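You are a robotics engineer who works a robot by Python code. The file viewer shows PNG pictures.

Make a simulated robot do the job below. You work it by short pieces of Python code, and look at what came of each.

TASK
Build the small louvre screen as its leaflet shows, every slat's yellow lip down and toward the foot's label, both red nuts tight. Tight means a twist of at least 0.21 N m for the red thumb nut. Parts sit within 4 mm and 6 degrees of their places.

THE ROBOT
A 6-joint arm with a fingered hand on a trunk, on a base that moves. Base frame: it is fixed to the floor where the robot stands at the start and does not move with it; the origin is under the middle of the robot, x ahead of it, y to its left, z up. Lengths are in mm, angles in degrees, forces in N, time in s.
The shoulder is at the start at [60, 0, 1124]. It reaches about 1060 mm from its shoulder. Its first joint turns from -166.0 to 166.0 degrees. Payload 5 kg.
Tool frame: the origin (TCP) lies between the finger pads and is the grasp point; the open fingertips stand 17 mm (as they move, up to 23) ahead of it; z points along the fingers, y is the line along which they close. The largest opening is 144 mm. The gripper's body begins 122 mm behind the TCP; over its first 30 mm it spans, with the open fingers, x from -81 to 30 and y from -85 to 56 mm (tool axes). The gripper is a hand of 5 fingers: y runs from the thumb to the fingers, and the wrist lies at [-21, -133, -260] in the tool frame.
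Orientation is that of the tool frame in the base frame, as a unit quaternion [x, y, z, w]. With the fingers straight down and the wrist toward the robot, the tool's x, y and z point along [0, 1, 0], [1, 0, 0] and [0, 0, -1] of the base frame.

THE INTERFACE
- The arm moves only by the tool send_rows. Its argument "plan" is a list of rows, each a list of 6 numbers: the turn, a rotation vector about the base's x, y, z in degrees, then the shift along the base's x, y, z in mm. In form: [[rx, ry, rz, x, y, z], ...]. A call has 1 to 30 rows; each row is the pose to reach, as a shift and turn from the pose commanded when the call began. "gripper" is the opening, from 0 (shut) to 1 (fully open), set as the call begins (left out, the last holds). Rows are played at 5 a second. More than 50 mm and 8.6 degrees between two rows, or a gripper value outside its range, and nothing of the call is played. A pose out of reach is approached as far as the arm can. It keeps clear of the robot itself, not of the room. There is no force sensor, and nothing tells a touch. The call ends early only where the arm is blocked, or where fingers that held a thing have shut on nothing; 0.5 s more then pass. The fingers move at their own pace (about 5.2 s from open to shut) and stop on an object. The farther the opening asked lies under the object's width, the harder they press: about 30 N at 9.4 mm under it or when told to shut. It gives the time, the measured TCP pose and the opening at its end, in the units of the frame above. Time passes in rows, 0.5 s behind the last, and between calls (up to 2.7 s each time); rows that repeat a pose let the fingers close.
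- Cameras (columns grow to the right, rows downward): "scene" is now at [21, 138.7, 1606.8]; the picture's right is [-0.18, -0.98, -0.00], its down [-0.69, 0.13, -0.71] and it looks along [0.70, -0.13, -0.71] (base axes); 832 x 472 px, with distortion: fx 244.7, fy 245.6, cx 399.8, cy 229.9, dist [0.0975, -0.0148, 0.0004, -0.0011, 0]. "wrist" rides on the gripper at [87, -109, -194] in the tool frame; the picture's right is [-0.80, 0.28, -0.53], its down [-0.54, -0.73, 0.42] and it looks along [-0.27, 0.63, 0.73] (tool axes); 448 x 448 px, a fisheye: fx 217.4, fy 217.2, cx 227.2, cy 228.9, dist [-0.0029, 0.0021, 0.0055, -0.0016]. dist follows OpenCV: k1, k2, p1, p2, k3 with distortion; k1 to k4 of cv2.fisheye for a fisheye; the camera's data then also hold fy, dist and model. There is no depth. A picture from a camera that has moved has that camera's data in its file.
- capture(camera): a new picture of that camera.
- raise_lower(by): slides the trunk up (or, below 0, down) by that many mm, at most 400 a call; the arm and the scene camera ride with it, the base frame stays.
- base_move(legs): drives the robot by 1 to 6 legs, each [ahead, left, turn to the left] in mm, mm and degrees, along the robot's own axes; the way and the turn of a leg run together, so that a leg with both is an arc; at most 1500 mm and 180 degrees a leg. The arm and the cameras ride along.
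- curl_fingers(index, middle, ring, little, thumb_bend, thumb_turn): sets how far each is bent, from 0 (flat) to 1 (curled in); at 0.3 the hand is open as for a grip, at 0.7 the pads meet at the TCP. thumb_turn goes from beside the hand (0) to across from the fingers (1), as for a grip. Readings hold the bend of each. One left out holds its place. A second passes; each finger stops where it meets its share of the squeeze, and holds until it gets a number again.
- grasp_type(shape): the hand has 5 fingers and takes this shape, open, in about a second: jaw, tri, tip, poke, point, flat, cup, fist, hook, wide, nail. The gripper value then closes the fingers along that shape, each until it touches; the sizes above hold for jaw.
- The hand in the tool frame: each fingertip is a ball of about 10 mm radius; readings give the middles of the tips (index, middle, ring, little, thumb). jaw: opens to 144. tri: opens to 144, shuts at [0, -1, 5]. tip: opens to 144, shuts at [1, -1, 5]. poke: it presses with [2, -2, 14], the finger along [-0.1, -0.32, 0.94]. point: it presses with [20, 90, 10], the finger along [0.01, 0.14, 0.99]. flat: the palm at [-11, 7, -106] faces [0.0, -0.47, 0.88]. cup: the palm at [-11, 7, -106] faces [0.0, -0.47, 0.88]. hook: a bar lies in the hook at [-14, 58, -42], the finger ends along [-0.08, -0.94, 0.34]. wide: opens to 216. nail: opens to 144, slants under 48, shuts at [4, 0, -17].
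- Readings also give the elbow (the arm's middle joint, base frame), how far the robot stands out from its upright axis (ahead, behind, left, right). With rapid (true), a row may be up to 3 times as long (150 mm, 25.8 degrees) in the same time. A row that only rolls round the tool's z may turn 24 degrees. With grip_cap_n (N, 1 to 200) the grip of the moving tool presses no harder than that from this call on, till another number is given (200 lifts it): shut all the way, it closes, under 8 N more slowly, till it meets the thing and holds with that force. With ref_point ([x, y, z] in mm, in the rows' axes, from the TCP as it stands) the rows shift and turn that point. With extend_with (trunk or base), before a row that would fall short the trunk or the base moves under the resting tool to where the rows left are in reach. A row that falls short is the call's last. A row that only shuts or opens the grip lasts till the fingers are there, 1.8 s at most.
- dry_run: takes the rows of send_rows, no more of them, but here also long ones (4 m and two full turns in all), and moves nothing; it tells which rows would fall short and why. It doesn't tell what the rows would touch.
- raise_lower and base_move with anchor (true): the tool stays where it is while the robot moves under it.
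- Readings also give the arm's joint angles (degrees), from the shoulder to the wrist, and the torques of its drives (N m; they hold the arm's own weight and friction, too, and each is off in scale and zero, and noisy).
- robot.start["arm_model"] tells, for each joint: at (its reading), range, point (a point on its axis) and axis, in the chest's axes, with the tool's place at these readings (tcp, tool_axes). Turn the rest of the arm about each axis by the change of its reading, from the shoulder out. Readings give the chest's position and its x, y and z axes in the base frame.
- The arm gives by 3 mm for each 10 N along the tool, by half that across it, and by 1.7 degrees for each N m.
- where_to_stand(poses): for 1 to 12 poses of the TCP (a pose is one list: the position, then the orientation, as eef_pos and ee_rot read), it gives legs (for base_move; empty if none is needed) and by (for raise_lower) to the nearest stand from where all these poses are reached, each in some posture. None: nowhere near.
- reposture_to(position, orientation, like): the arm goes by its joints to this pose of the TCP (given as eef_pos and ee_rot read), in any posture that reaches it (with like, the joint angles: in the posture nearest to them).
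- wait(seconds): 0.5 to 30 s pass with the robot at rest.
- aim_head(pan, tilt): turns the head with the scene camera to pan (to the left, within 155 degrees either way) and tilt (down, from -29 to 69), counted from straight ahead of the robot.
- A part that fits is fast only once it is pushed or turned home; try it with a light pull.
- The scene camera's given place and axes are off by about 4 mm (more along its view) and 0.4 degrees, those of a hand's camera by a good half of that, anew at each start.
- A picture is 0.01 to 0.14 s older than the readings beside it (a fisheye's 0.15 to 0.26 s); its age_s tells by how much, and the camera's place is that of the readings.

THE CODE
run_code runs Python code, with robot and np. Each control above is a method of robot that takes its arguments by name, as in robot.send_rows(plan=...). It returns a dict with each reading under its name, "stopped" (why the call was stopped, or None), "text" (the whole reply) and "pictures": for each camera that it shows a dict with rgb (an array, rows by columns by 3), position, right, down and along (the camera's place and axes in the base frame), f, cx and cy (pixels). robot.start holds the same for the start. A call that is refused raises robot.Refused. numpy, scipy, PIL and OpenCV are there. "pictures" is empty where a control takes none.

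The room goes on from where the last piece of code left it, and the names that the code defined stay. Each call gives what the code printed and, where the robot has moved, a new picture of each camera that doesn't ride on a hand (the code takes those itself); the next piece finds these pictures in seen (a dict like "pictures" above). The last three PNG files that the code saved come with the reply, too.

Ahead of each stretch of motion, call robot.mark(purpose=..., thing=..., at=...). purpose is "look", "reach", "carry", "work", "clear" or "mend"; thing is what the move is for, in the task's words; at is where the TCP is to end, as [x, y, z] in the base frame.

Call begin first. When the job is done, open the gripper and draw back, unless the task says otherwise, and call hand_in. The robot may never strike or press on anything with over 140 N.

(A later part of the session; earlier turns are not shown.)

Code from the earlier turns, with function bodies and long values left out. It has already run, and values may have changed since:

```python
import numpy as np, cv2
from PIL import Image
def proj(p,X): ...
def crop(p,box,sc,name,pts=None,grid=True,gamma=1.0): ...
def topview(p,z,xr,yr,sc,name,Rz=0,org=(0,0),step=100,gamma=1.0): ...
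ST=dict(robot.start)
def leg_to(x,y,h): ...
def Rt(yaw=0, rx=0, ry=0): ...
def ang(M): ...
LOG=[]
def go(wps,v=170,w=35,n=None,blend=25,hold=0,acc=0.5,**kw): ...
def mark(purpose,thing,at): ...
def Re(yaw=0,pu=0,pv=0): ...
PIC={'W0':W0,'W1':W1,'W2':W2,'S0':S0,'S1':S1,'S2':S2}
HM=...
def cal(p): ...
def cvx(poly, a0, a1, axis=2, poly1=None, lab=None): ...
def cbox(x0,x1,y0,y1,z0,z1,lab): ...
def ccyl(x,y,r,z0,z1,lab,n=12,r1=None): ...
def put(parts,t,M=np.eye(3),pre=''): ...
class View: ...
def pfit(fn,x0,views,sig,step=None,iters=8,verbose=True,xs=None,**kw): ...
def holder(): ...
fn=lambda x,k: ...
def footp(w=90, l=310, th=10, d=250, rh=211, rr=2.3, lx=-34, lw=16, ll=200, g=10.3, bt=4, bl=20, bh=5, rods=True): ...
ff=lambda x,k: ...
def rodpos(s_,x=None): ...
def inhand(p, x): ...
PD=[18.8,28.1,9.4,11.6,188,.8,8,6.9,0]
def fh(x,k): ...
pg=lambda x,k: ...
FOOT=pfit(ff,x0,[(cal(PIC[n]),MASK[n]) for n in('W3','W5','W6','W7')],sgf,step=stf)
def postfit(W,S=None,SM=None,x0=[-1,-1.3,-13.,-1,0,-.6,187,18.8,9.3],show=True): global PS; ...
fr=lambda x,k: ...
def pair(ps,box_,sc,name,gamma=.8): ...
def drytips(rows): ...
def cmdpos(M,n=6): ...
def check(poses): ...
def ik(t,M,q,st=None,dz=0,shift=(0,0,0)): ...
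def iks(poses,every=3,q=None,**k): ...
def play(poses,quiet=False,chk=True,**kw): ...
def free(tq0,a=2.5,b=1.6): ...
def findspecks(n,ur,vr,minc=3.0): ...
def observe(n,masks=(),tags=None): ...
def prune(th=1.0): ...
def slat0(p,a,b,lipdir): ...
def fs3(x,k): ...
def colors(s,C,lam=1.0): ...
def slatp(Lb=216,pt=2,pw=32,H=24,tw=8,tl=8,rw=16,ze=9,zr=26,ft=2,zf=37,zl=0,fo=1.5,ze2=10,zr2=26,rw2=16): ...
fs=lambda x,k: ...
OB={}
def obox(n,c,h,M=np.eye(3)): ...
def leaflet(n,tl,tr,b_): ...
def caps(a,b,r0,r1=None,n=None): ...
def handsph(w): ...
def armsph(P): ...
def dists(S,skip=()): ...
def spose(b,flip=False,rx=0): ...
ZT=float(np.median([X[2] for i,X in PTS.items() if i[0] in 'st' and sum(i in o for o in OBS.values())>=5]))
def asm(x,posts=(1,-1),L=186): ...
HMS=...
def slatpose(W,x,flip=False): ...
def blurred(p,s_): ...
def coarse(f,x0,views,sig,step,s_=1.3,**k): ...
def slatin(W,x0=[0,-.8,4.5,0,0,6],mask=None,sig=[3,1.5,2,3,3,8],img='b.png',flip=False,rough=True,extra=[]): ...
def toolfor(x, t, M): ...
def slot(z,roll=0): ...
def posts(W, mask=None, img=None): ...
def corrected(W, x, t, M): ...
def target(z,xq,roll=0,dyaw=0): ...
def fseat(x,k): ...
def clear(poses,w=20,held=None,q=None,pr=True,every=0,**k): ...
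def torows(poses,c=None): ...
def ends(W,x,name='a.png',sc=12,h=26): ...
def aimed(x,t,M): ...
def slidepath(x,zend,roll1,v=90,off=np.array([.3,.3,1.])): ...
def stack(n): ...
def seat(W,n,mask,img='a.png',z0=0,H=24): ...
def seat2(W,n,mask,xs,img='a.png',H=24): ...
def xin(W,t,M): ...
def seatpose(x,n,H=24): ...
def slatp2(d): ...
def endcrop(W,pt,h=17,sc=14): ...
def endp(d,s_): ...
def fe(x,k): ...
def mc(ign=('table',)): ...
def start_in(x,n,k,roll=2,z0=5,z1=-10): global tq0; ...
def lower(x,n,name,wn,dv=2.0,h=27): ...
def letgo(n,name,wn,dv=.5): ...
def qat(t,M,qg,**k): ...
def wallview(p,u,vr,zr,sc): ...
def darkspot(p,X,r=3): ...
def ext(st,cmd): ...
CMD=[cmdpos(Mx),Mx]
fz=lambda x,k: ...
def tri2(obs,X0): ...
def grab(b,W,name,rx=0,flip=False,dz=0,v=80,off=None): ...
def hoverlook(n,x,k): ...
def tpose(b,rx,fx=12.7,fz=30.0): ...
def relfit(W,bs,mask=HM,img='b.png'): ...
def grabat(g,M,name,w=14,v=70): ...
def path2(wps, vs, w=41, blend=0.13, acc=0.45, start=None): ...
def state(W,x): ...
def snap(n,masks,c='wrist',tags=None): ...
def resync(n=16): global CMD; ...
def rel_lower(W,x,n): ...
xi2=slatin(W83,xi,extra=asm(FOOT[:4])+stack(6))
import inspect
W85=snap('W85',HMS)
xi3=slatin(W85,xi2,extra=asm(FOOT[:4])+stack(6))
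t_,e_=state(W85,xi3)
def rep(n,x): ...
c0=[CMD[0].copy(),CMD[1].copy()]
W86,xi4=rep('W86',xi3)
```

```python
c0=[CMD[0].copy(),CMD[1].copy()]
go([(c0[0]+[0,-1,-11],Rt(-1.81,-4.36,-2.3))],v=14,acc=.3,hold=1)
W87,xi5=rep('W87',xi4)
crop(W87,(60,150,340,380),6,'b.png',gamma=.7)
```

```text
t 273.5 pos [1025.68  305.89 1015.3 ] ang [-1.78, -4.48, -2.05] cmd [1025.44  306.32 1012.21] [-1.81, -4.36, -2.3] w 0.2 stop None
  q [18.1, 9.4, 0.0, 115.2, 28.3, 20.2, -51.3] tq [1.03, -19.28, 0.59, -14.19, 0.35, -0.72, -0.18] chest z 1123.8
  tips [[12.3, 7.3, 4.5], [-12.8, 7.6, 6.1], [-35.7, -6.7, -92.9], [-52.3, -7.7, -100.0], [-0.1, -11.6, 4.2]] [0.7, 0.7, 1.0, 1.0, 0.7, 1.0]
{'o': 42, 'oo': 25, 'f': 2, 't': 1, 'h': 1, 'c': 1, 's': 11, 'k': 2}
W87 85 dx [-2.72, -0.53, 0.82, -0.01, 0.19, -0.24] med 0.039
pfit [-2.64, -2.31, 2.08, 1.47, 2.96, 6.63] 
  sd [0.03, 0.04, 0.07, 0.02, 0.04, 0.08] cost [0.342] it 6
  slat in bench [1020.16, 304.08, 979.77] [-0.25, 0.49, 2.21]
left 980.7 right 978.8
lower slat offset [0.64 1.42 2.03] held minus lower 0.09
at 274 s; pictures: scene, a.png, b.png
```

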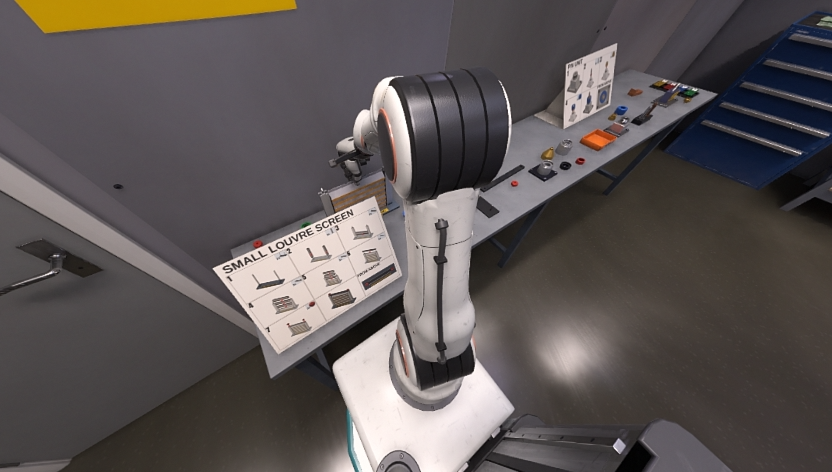

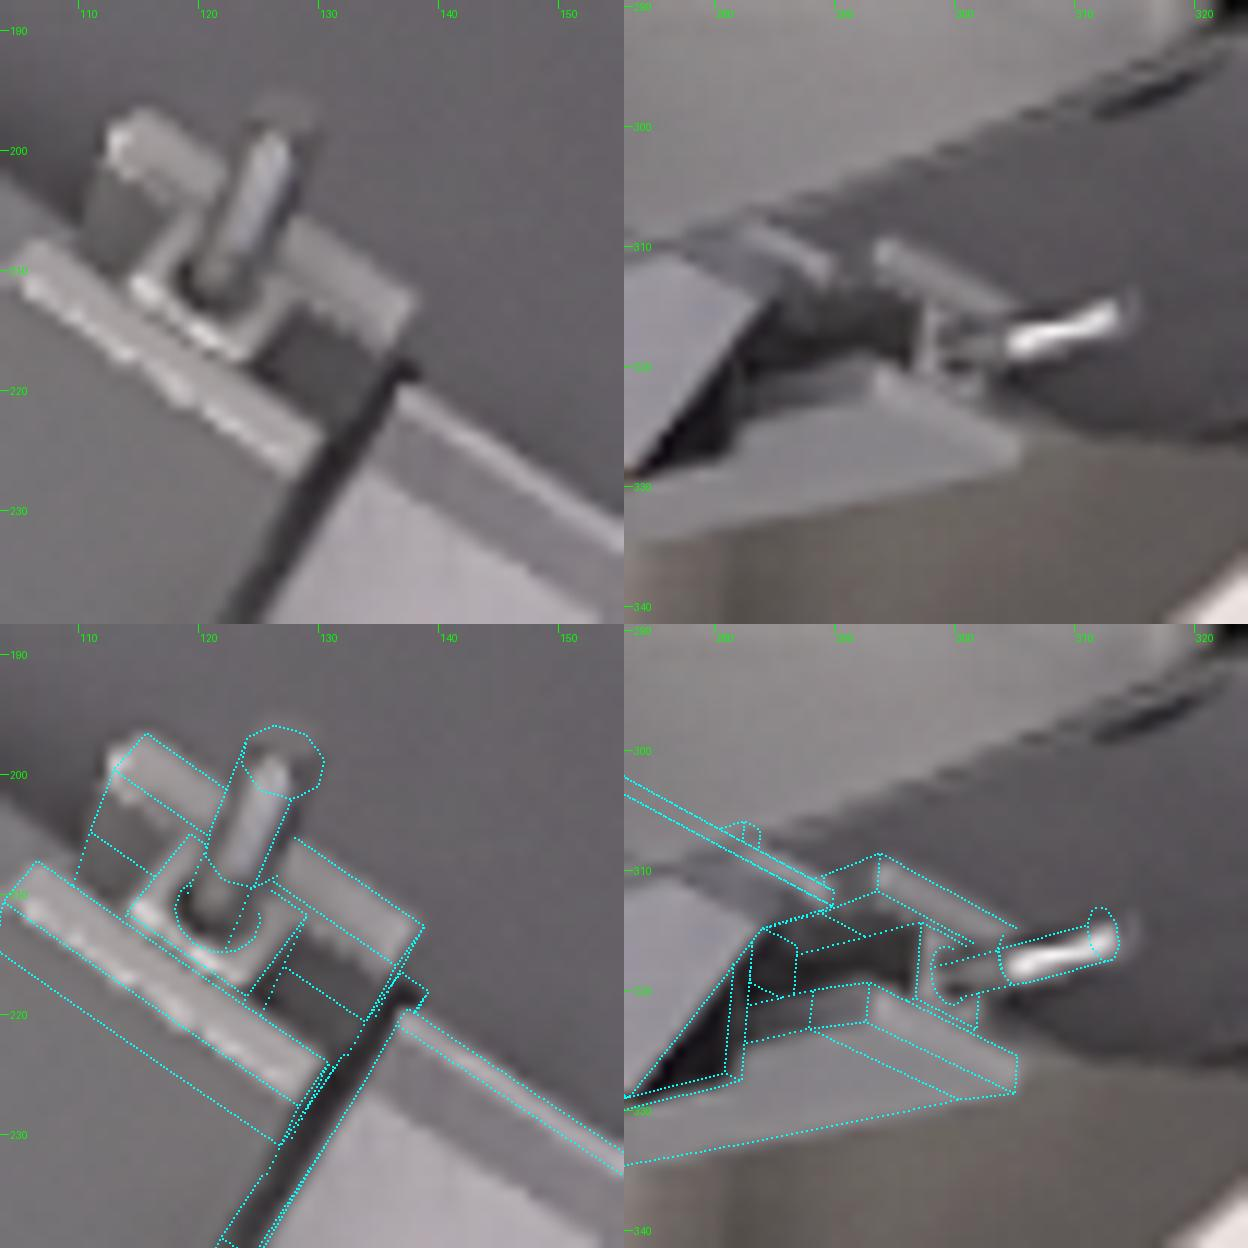

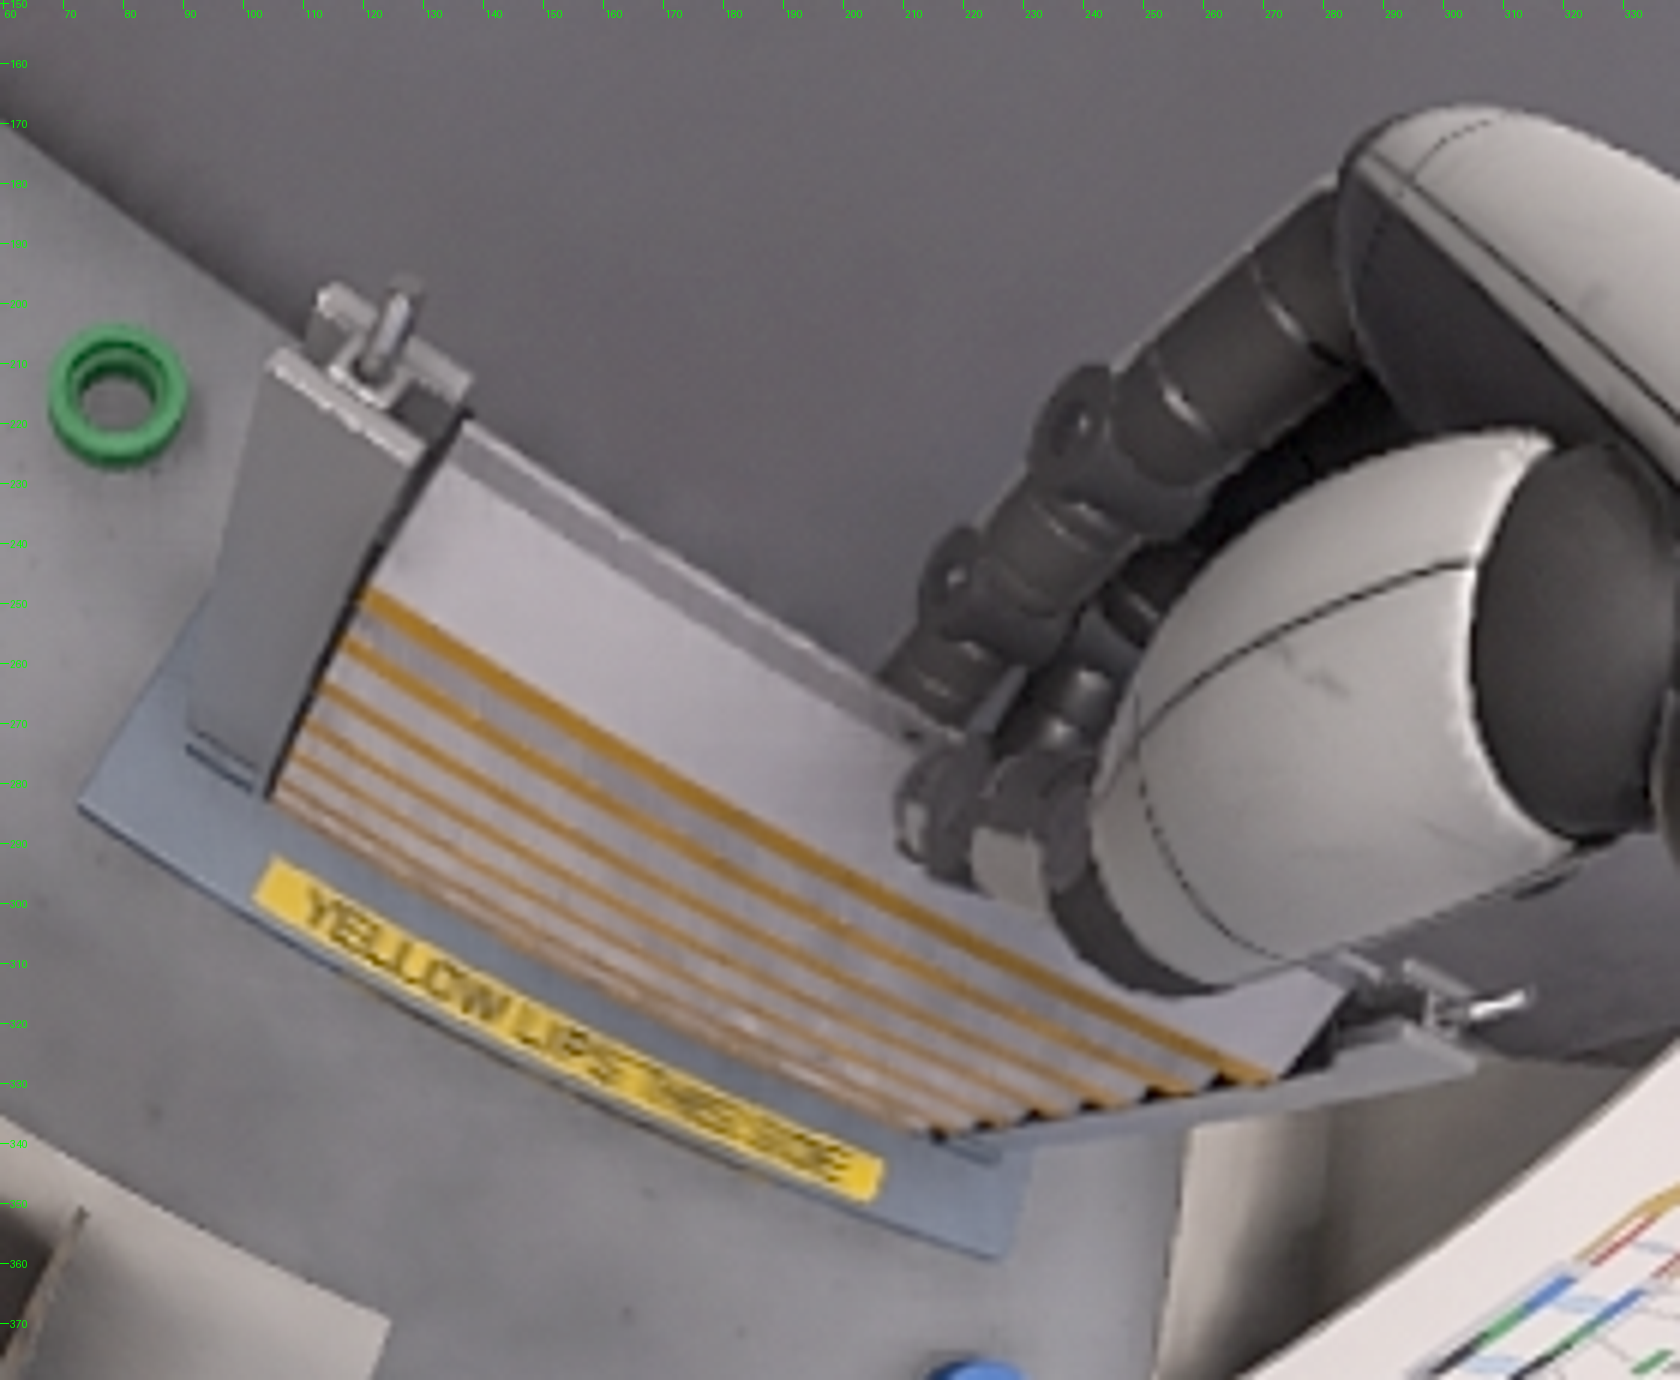

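```python
c0=[CMD[0].copy(),CMD[1].copy()]
play([(c0[0]+[0,-.7,-.8],Rt(-1.81,-4.36,-2.7)),(c0[0]+[0,-1.4,-1.5],Rt(-1.81,-4.36,-3))])
W88,xi6=rep('W88',xi5)
```

```text
t 274.2 pos [1025.71  305.79 1015.9 ] ang [-1.66, -4.5, -2.78] cmd [1025.44  304.92 1010.71] [-1.81, -4.36, -3.0] w 0.2 stop None
  q [17.8, 9.5, 0.0, 115.2, 26.9, 19.7, -50.0] tq [3.24, -16.64, 0.35, -13.51, -0.21, -1.48, -0.47] chest z 1123.8
  tips [[11.4, 5.8, 4.7], [-12.8, 8.7, 4.8], [-35.7, -6.7, -92.9], [-52.3, -7.7, -100.0], [-0.1, -11.6, 4.2]] [0.7, 0.7, 1.0, 1.0, 0.7, 1.0]
{'o': 42, 'oo': 25, 'f': 2, 't': 1, 'h': 1, 'c': 1, 's': 11, 'k': 2}
W88 85 dx [-0.76, 0.26, 0.97, 0.02, -0.06, 0.07] med 0.035
pfit [-2.21, -2.43, 1.85, 1.46, 3.23, 6.24] 
  sd [0.03, 0.04, 0.06, 0.02, 0.04, 0.07] cost [0.367] it 3
  slat in bench [1020.31, 304.13, 979.61] [-0.25, 0.49, 1.78]
left 980.5 right 978.7
lower slat offset [0.69 1.43 2.01] held minus lower 0.13
at 274 s; pictures: scene, a.png
```

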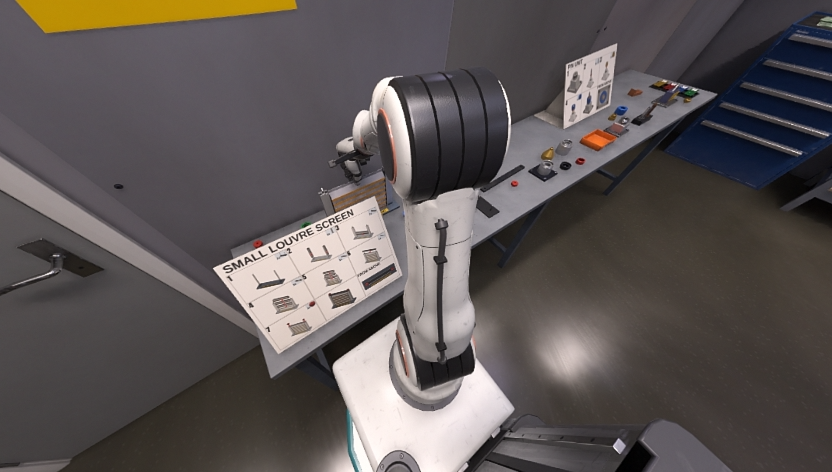

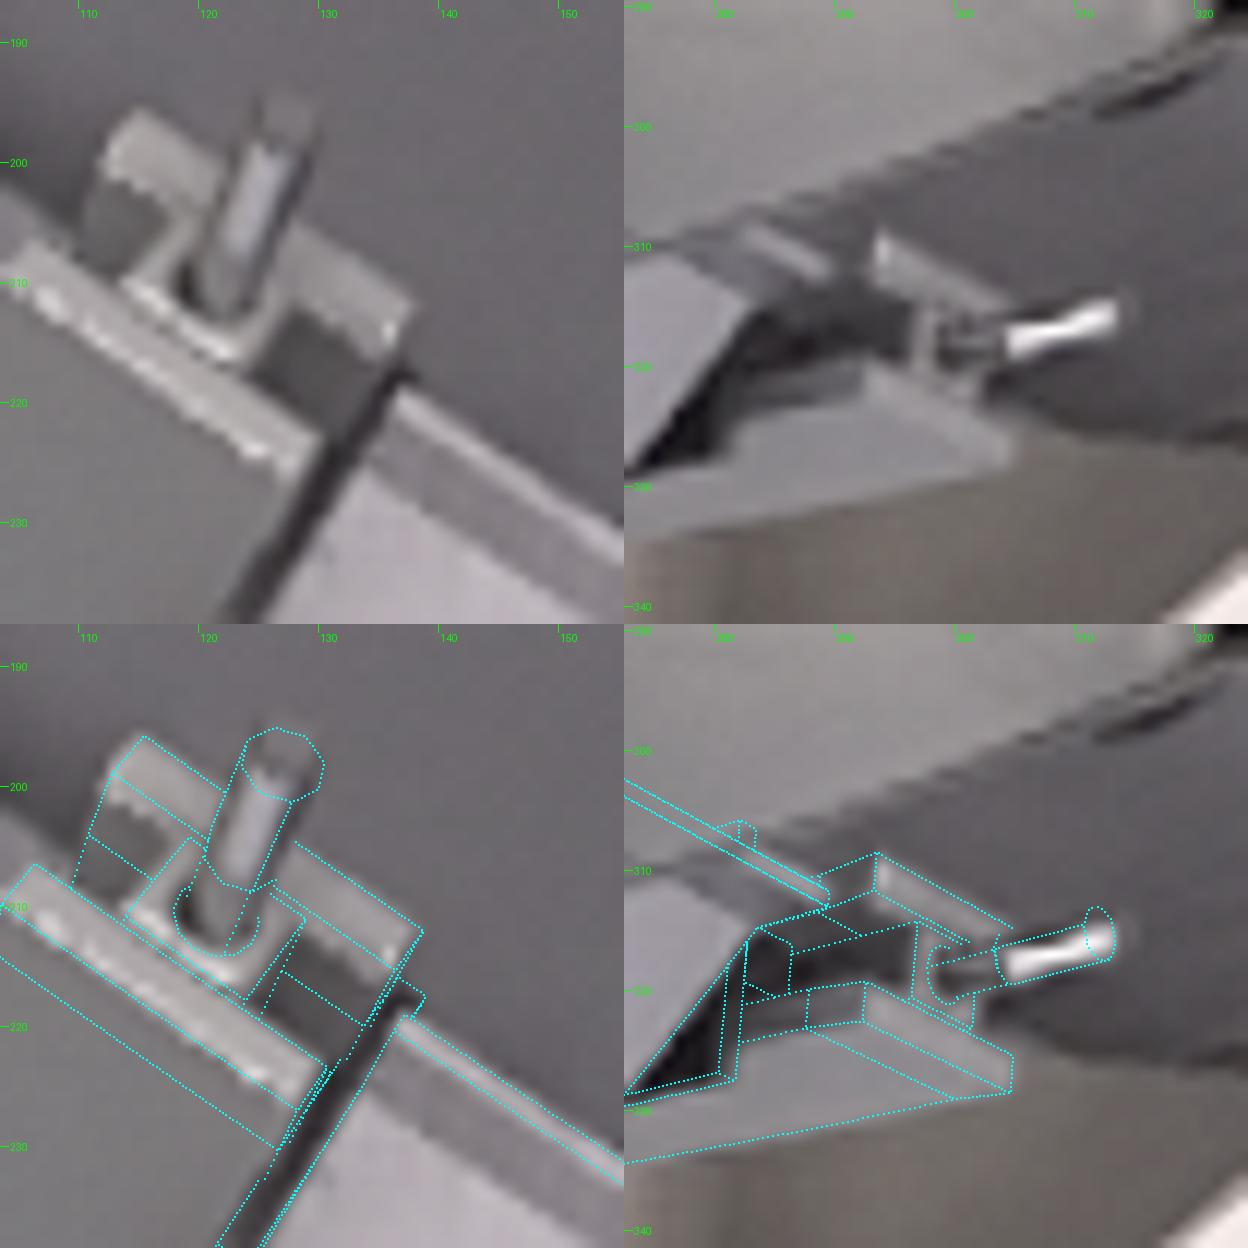

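```python
print(list(PIC.keys()))
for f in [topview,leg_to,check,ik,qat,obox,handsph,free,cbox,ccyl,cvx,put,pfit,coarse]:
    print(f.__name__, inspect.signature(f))
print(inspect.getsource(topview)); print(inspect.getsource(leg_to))
Image.fromarray(np.concatenate([cv2.resize(PIC[n]['rgb'],None,fx=2,fy=2,interpolation=cv2.INTER_CUBIC) for n in('W38','W39')],1)).save('a.png')
print({k:(v if not hasattr(v,'shape') else v.shape) for k,v in OB.items()}.keys())
```

```text
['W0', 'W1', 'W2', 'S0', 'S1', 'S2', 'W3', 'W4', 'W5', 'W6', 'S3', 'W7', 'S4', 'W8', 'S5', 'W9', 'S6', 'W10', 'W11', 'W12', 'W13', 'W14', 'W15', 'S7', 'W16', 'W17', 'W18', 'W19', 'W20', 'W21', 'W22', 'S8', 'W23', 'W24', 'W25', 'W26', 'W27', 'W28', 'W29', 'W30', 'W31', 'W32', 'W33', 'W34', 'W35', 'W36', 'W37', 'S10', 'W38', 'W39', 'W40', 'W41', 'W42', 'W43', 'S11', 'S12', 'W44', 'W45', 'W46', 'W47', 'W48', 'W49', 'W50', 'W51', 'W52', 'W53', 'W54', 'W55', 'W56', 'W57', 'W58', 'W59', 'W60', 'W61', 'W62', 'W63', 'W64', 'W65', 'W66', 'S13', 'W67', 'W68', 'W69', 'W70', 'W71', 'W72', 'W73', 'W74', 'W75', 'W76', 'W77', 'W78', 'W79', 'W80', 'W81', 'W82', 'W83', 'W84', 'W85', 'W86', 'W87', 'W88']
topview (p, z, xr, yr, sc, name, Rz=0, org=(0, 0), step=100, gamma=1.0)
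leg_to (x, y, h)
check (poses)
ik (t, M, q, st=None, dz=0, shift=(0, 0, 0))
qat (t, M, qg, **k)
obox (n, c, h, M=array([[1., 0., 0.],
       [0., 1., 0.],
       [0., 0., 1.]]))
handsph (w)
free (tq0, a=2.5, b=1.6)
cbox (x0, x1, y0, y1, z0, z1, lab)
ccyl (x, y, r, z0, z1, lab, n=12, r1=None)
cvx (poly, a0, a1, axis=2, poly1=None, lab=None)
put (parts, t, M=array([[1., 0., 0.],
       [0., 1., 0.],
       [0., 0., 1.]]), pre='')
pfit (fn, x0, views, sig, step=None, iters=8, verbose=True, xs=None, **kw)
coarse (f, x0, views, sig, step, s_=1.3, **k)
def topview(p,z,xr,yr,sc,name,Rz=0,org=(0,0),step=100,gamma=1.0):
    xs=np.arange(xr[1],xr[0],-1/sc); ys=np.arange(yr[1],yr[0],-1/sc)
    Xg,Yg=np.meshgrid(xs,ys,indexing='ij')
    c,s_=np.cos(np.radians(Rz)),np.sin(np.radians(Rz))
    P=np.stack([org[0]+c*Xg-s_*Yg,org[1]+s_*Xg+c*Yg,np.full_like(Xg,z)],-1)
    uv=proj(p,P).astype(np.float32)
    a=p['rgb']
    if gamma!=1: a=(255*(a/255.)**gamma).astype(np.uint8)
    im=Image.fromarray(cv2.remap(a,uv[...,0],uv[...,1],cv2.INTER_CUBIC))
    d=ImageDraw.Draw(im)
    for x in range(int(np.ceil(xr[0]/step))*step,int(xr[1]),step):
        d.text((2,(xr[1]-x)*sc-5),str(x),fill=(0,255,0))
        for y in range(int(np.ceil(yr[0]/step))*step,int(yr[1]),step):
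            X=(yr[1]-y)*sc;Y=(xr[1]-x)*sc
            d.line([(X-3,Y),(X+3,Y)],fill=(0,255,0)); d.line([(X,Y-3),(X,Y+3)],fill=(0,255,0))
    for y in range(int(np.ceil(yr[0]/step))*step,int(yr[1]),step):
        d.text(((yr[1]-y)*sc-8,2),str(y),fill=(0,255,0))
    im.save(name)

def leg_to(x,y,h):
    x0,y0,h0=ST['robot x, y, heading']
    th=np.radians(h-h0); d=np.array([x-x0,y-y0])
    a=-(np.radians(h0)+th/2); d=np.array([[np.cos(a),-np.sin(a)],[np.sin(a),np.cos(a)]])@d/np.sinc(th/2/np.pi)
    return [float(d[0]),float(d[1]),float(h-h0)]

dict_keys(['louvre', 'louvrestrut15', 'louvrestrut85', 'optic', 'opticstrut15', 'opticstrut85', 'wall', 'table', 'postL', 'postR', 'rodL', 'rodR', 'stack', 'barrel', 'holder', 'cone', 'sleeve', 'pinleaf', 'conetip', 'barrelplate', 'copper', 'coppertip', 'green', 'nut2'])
at 274 s; pictures: a.png
```

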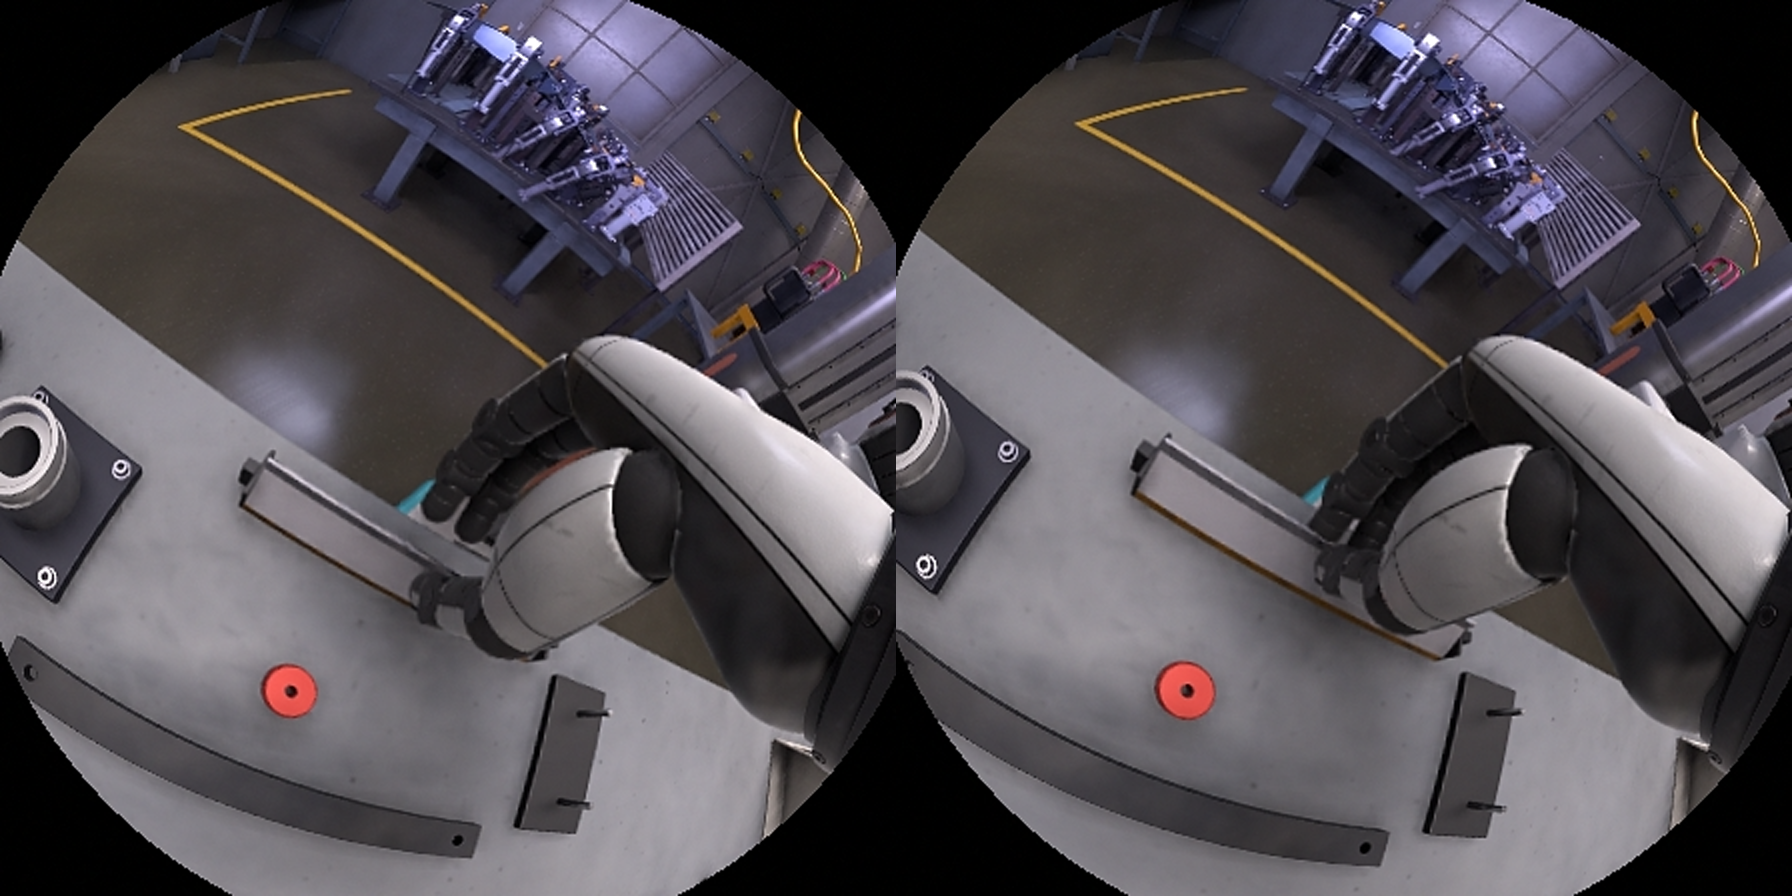

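```python
print(PD)
rc=np.array([848,-354,ZT+5])
for n,p in PIC.items():
    try: c=cal(p)
    except Exception as e: print(n,e); continue
    q=proj(c,np.array([rc,rc+[0,125,0],rc-[0,125,0]])); d=np.linalg.norm(rc-np.array(c['position']))
    h,w=p['rgb'].shape[:2]
    ok=[(0<a<w and 0<b<h and (n[0]=='S' or np.hypot(a-227,b-229)<250)) for a,b in q]
    if any(ok) and d<1000: print(n,round(d),q.round(0).tolist(),ok)
```

```text
[18.8, 28.1, 9.4, 11.6, np.float64(185.1820769625495), 0.8, 8, 6.9, 0]
W0 683 [[226.0, 183.0], [199.0, 155.0], [254.0, 212.0]] [np.True_, np.True_, np.True_]
W1 500 [[165.0, 232.0], [121.0, 202.0], [210.0, 260.0]] [np.True_, np.True_, np.True_]
W2 563 [[254.0, 301.0], [214.0, 278.0], [286.0, 318.0]] [np.True_, np.True_, np.True_]
W3 487 [[263.0, 323.0], [215.0, 300.0], [299.0, 339.0]] [np.True_, np.True_, np.True_]
W4 488 [[263.0, 322.0], [215.0, 299.0], [299.0, 338.0]] [np.True_, np.True_, np.True_]
W5 590 [[230.0, 326.0], [189.0, 306.0], [265.0, 340.0]] [np.True_, np.True_, np.True_]
W6 975 [[295.0, 399.0], [274.0, 396.0], [313.0, 401.0]] [np.True_, np.True_, np.True_]
W10 953 [[356.0, 417.0], [341.0, 419.0], [368.0, 415.0]] [np.True_, np.True_, np.True_]
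W11 947 [[360.0, 417.0], [344.0, 419.0], [371.0, 415.0]] [np.True_, np.True_, np.True_]
W12 911 [[323.0, 398.0], [304.0, 396.0], [339.0, 399.0]] [np.True_, np.True_, np.True_]
W13 513 [[267.0, 294.0], [224.0, 269.0], [301.0, 312.0]] [np.True_, np.True_, np.True_]
W14 513 [[268.0, 295.0], [225.0, 269.0], [302.0, 313.0]] [np.True_, np.True_, np.True_]
W15 854 [[272.0, 411.0], [245.0, 407.0], [295.0, 412.0]] [np.True_, np.True_, np.True_]
W16 846 [[275.0, 411.0], [248.0, 407.0], [297.0, 412.0]] [np.True_, np.True_, np.True_]
W17 730 [[321.0, 420.0], [295.0, 420.0], [341.0, 419.0]] [np.True_, np.True_, np.True_]
W18 724 [[325.0, 419.0], [299.0, 420.0], [345.0, 418.0]] [np.True_, np.True_, np.True_]
W22 862 [[334.0, 415.0], [314.0, 417.0], [349.0, 413.0]] [np.True_, np.True_, np.True_]
W23 857 [[337.0, 411.0], [318.0, 414.0], [352.0, 408.0]] [np.True_, np.True_, np.True_]
W24 856 [[339.0, 411.0], [320.0, 414.0], [354.0, 408.0]] [np.True_, np.True_, np.True_]
W25 797 [[382.0, 406.0], [368.0, 411.0], [393.0, 402.0]] [np.True_, np.True_, np.True_]
W26 811 [[374.0, 403.0], [359.0, 408.0], [386.0, 400.0]] [np.True_, np.True_, np.True_]
W29 853 [[333.0, 421.0], [312.0, 424.0], [348.0, 419.0]] [np.True_, np.True_, np.True_]
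W30 847 [[335.0, 423.0], [314.0, 425.0], [350.0, 420.0]] [np.True_, np.True_, np.True_]
W31 845 [[339.0, 421.0], [319.0, 424.0], [354.0, 418.0]] [np.True_, np.True_, np.True_]
W32 794 [[375.0, 416.0], [359.0, 420.0], [387.0, 412.0]] [np.True_, np.True_, np.True_]
W33 797 [[374.0, 415.0], [358.0, 419.0], [385.0, 411.0]] [np.True_, np.True_, np.True_]
W34 808 [[363.0, 413.0], [348.0, 417.0], [374.0, 410.0]] [np.True_, np.True_, np.True_]
W35 804 [[368.0, 415.0], [352.0, 420.0], [380.0, 412.0]] [np.True_, np.True_, np.True_]
W36 814 [[355.0, 416.0], [340.0, 419.0], [367.0, 412.0]] [np.True_, np.True_, np.True_]
W37 815 [[355.0, 416.0], [340.0, 420.0], [366.0, 413.0]] [np.True_, np.True_, np.True_]
W38 252 [[127.0, 393.0], [226.0, 419.0], [20.0, 332.0]] [np.True_, np.True_, np.True_]
W39 234 [[125.0, 396.0], [231.0, 423.0], [9.0, 329.0]] [np.True_, np.True_, np.True_]
W40 858 [[333.0, 417.0], [312.0, 419.0], [348.0, 415.0]] [np.True_, np.True_, np.True_]
W41 841 [[339.0, 425.0], [318.0, 427.0], [355.0, 423.0]] [np.True_, np.True_, np.True_]
W42 803 [[364.0, 426.0], [347.0, 429.0], [378.0, 423.0]] [np.True_, np.True_, np.True_]
W43 804 [[364.0, 426.0], [347.0, 429.0], [378.0, 423.0]] [np.True_, np.True_, np.True_]
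S12 937 [[388.0, 243.0], [359.0, 259.0], [415.0, 229.0]] [True, True, True]
W44 477 [[299.0, 309.0], [329.0, 324.0], [255.0, 287.0]] [np.True_, np.True_, np.True_]
W45 432 [[326.0, 301.0], [354.0, 318.0], [282.0, 274.0]] [np.True_, np.True_, np.True_]
W46 857 [[333.0, 421.0], [312.0, 423.0], [349.0, 419.0]] [np.True_, np.True_, np.True_]
W47 855 [[331.0, 415.0], [310.0, 417.0], [347.0, 413.0]] [np.True_, np.True_, np.True_]
W48 844 [[335.0, 419.0], [315.0, 421.0], [351.0, 417.0]] [np.True_, np.True_, np.True_]
W49 816 [[355.0, 419.0], [337.0, 423.0], [369.0, 416.0]] [np.True_, np.True_, np.True_]
W50 817 [[356.0, 419.0], [338.0, 423.0], [369.0, 416.0]] [np.True_, np.True_, np.True_]
W51 447 [[326.0, 260.0], [355.0, 283.0], [282.0, 229.0]] [np.True_, np.True_, np.True_]
W52 438 [[334.0, 258.0], [362.0, 281.0], [291.0, 225.0]] [np.True_, np.True_, np.True_]
W53 451 [[323.0, 263.0], [352.0, 285.0], [279.0, 232.0]] [np.True_, np.True_, np.True_]
W54 863 [[333.0, 407.0], [313.0, 409.0], [349.0, 404.0]] [np.True_, np.True_, np.True_]
W55 854 [[334.0, 410.0], [315.0, 413.0], [349.0, 407.0]] [np.True_, np.True_, np.True_]
W56 834 [[349.0, 409.0], [331.0, 413.0], [363.0, 406.0]] [np.True_, np.True_, np.True_]
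W57 835 [[349.0, 409.0], [331.0, 413.0], [363.0, 406.0]] [np.True_, np.True_, np.True_]
W61 857 [[331.0, 420.0], [311.0, 422.0], [346.0, 418.0]] [np.True_, np.True_, np.True_]
W62 851 [[338.0, 417.0], [318.0, 420.0], [353.0, 414.0]] [np.True_, np.True_, np.True_]
W63 861 [[320.0, 417.0], [302.0, 419.0], [335.0, 414.0]] [np.True_, np.True_, np.True_]
W64 858 [[319.0, 417.0], [300.0, 418.0], [333.0, 414.0]] [np.True_, np.True_, np.True_]
W65 845 [[334.0, 417.0], [315.0, 420.0], [348.0, 415.0]] [np.True_, np.True_, np.True_]
W66 860 [[314.0, 416.0], [297.0, 418.0], [328.0, 414.0]] [np.True_, np.True_, np.True_]
S13 939 [[389.0, 243.0], [360.0, 259.0], [415.0, 229.0]] [True, True, True]
W67 862 [[313.0, 416.0], [295.0, 418.0], [326.0, 415.0]] [np.True_, np.True_, np.True_]
W68 881 [[326.0, 392.0], [306.0, 394.0], [341.0, 390.0]] [np.True_, np.True_, np.True_]
W72 869 [[327.0, 406.0], [307.0, 409.0], [342.0, 404.0]] [np.True_, np.True_, np.True_]
W73 871 [[328.0, 402.0], [309.0, 405.0], [343.0, 400.0]] [np.True_, np.True_, np.True_]
W74 863 [[333.0, 400.0], [315.0, 404.0], [348.0, 397.0]] [np.True_, np.True_, np.True_]
W75 863 [[333.0, 400.0], [315.0, 404.0], [348.0, 397.0]] [np.True_, np.True_, np.True_]
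W76 865 [[333.0, 400.0], [314.0, 404.0], [347.0, 397.0]] [np.True_, np.True_, np.True_]
W77 866 [[333.0, 400.0], [315.0, 404.0], [348.0, 397.0]] [np.True_, np.True_, np.True_]
W78 826 [[357.0, 420.0], [336.0, 423.0], [373.0, 417.0]] [np.True_, np.True_, np.True_]
W79 844 [[341.0, 421.0], [321.0, 424.0], [356.0, 419.0]] [np.True_, np.True_, np.True_]
W80 848 [[337.0, 420.0], [318.0, 422.0], [353.0, 417.0]] [np.True_, np.True_, np.True_]
W81 850 [[338.0, 419.0], [318.0, 422.0], [353.0, 417.0]] [np.True_, np.True_, np.True_]
W82 827 [[358.0, 420.0], [338.0, 423.0], [374.0, 416.0]] [np.True_, np.True_, np.True_]
W83 851 [[332.0, 419.0], [313.0, 421.0], [346.0, 416.0]] [np.True_, np.True_, np.True_]
W84 851 [[332.0, 419.0], [313.0, 421.0], [347.0, 416.0]] [np.True_, np.True_, np.True_]
W85 851 [[332.0, 419.0], [313.0, 421.0], [347.0, 416.0]] [np.True_, np.True_, np.True_]
W86 849 [[333.0, 419.0], [314.0, 421.0], [348.0, 417.0]] [np.True_, np.True_, np.True_]
W87 843 [[339.0, 419.0], [320.0, 422.0], [353.0, 417.0]] [np.True_, np.True_, np.True_]
W88 843 [[338.0, 419.0], [319.0, 422.0], [352.0, 417.0]] [np.True_, np.True_, np.True_]
at 274 s; pictures: none, as the robot has not moved
```

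```python
crop(PIC['W38'],(0,300,260,448),7,'a.png',gamma=.6)
ims=[]
for n,b in(('W1',(105,180,225,280)),('W0',(170,135,290,235)),('W3',(200,275,320,375)),('W13',(205,245,325,345))):
    crop(PIC[n],b,7,'/tmp/t.jpg',gamma=.6); ims.append(np.array(Image.open('/tmp/t.jpg')))
Image.fromarray(np.concatenate([np.concatenate(ims[:2],1),np.concatenate(ims[2:],1)],0)).save('b.png')
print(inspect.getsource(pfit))
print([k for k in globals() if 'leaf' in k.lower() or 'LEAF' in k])
import os; print([f for f in os.listdir('.') if f.endswith('png')], os.getcwd())
```

```text
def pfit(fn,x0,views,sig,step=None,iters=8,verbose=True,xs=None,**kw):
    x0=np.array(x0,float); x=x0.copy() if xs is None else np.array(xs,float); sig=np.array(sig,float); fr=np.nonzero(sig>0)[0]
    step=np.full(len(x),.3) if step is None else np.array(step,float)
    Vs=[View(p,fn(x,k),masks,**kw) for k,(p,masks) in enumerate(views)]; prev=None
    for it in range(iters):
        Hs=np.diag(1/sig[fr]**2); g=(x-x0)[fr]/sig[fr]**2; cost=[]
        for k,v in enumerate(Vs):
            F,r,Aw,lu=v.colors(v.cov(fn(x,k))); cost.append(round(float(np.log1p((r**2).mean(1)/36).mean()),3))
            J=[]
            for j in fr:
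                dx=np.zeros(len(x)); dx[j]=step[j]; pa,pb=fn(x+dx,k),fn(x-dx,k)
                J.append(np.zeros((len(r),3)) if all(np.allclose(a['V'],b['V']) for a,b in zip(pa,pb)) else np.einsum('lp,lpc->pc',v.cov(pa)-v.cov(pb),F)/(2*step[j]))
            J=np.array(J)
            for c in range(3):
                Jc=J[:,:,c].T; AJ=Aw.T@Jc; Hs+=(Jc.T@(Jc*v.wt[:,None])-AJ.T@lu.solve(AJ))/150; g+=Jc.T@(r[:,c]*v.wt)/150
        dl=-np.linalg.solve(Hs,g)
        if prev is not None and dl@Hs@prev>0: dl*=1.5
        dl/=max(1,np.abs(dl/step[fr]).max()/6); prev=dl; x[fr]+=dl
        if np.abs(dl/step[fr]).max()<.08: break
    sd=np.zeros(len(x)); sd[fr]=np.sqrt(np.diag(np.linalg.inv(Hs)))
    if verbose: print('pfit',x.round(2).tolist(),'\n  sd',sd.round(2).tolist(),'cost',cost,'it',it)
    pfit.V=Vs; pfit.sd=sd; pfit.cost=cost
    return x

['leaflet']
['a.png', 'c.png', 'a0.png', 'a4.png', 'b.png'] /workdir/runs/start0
at 274 s; pictures: a.png, b.png
```

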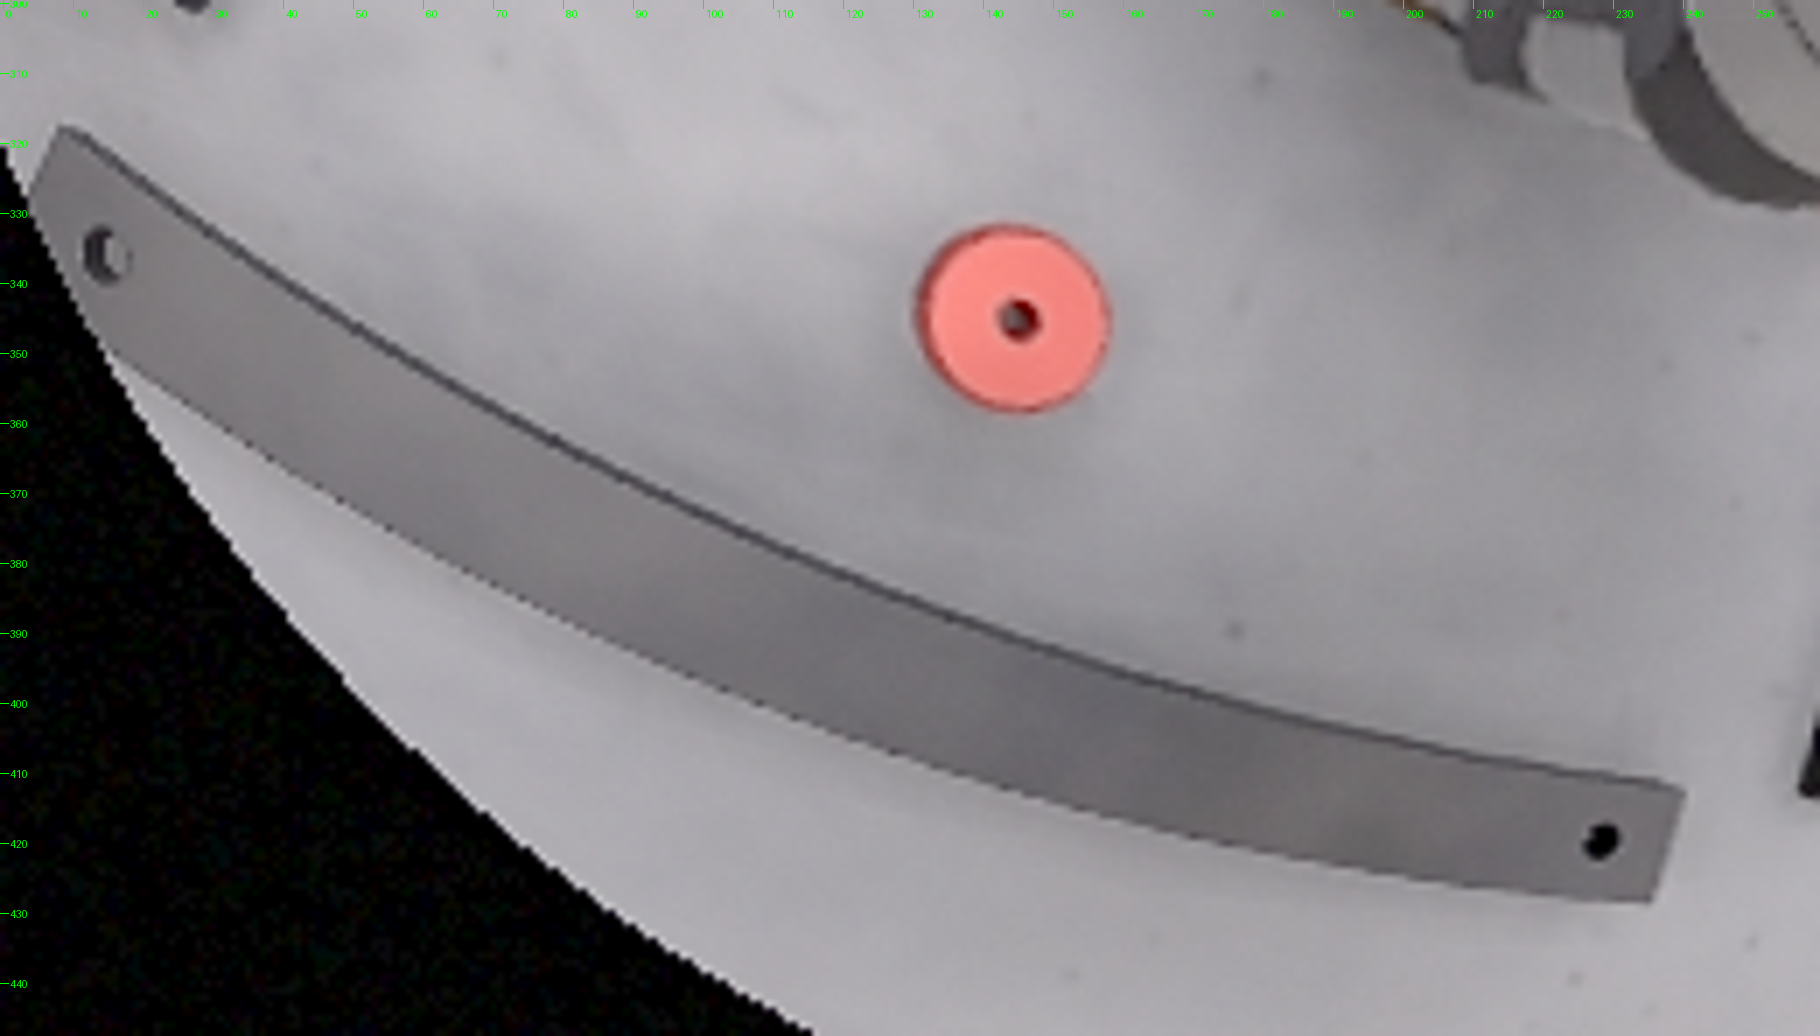

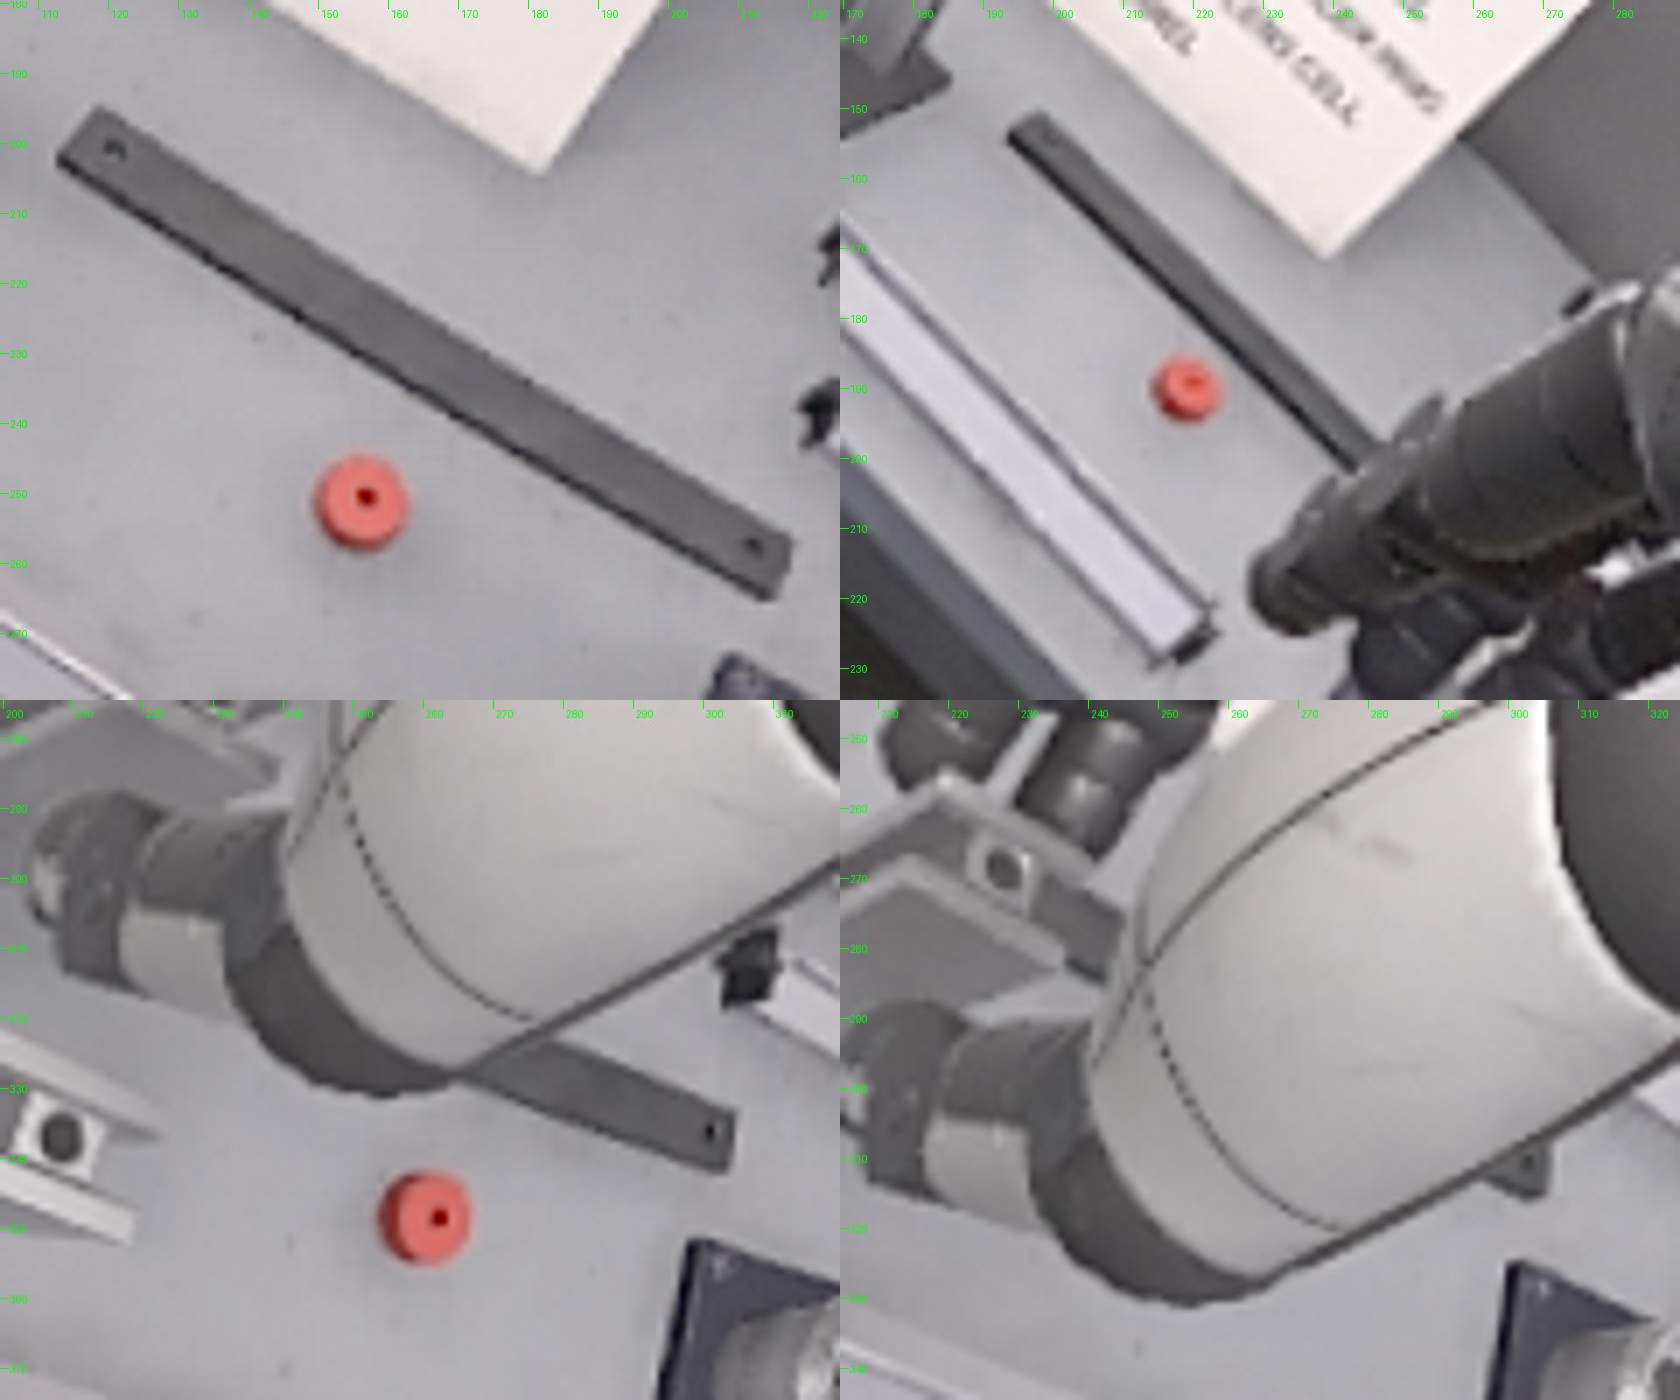

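```python
def railp(W=26,L=278,T=6,hd=7,hs=250):
    P=[cbox(-W/2,W/2,-L/2,L/2,0,T,'r')]
    for s_,n in((1,'a'),(-1,'b')):
        q=ccyl(0,s_*hs/2,hd/2,T-.5,T+.01,'h'); q['lab']=['h'+n]*14; P.append(q)
    return P
def nutp(D=28,H=14,hd=6,ch=1):
    P=[ccyl(0,0,D/2,0,H-ch,'n',n=24),ccyl(0,0,D/2,H-ch,H,'c',n=24,r1=D/2-ch)]
    q=ccyl(0,0,hd/2,H-.5,H+.01,'h'); q['lab']=['h']*14; P.append(q); return P
print(HM)
EDGE=[[(0,318),(3,328),(14,352),(30,378),(55,405),(90,433),(118,448),(0,448)]]
vs=['W1','W38','W0','W39']
def f(x,k):
    o=np.zeros(3) if k==0 else np.r_[x[8+3*(k-1):8+3*k]]
    return put(railp(*x[3:8]),np.array([x[0],x[1],ZT])+o,Re(x[2]),'R')
H0=[[(225,225),(228,205),(240,198),(255,190),(300,170),(300,240),(225,240)]]
vw=[(cal(PIC['W1']),[]),(cal(PIC['W38']),EDGE),(cal(PIC['W0']),H0),(cal(PIC['W39']),EDGE)]
x0=[848,-354,1.5,26,278,6,7,250]+[0]*9; sg=[5,5,3,3,5,3,1,.01]+[1.5]*9
xr=coarse(f,x0,vw,sg,[.3,.3,.2]+[.3]*14,iters=10)
xr=pfit(f,x0,vw,sg,step=[.3,.3,.2]+[.3]*14,xs=xr,iters=12)
pfit.V[1].img().save('a.png'); pfit.V[0].img().save('b.png')
```

```text
[[(209, 250), (218, 228), (250, 190), (290, 165), (448, 240), (448, 400), (330, 340), (255, 336), (225, 328), (204, 321), (199, 308), (199, 295), (207, 285), (215, 284), (222, 289), (238, 288), (243, 273), (232, 271), (226, 261), (213, 262)]]
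pfit [850.92, -354.06, 1.67, 23.84, 279.53, 9.18, 7.59, 250.0, -0.47, -1.03, 1.77, -2.45, -1.54, 2.48, -0.67, 0.44, 1.38] 
  sd [0.03, 0.06, 0.0, 0.02, 0.08, 0.05, 0.07, 0.01, 0.03, 0.08, 0.07, 0.11, 0.14, 0.11, 0.03, 0.1, 0.09] cost [0.341, 0.169, 0.473, 0.144] it 11
at 274 s; pictures: a.png, b.png
```

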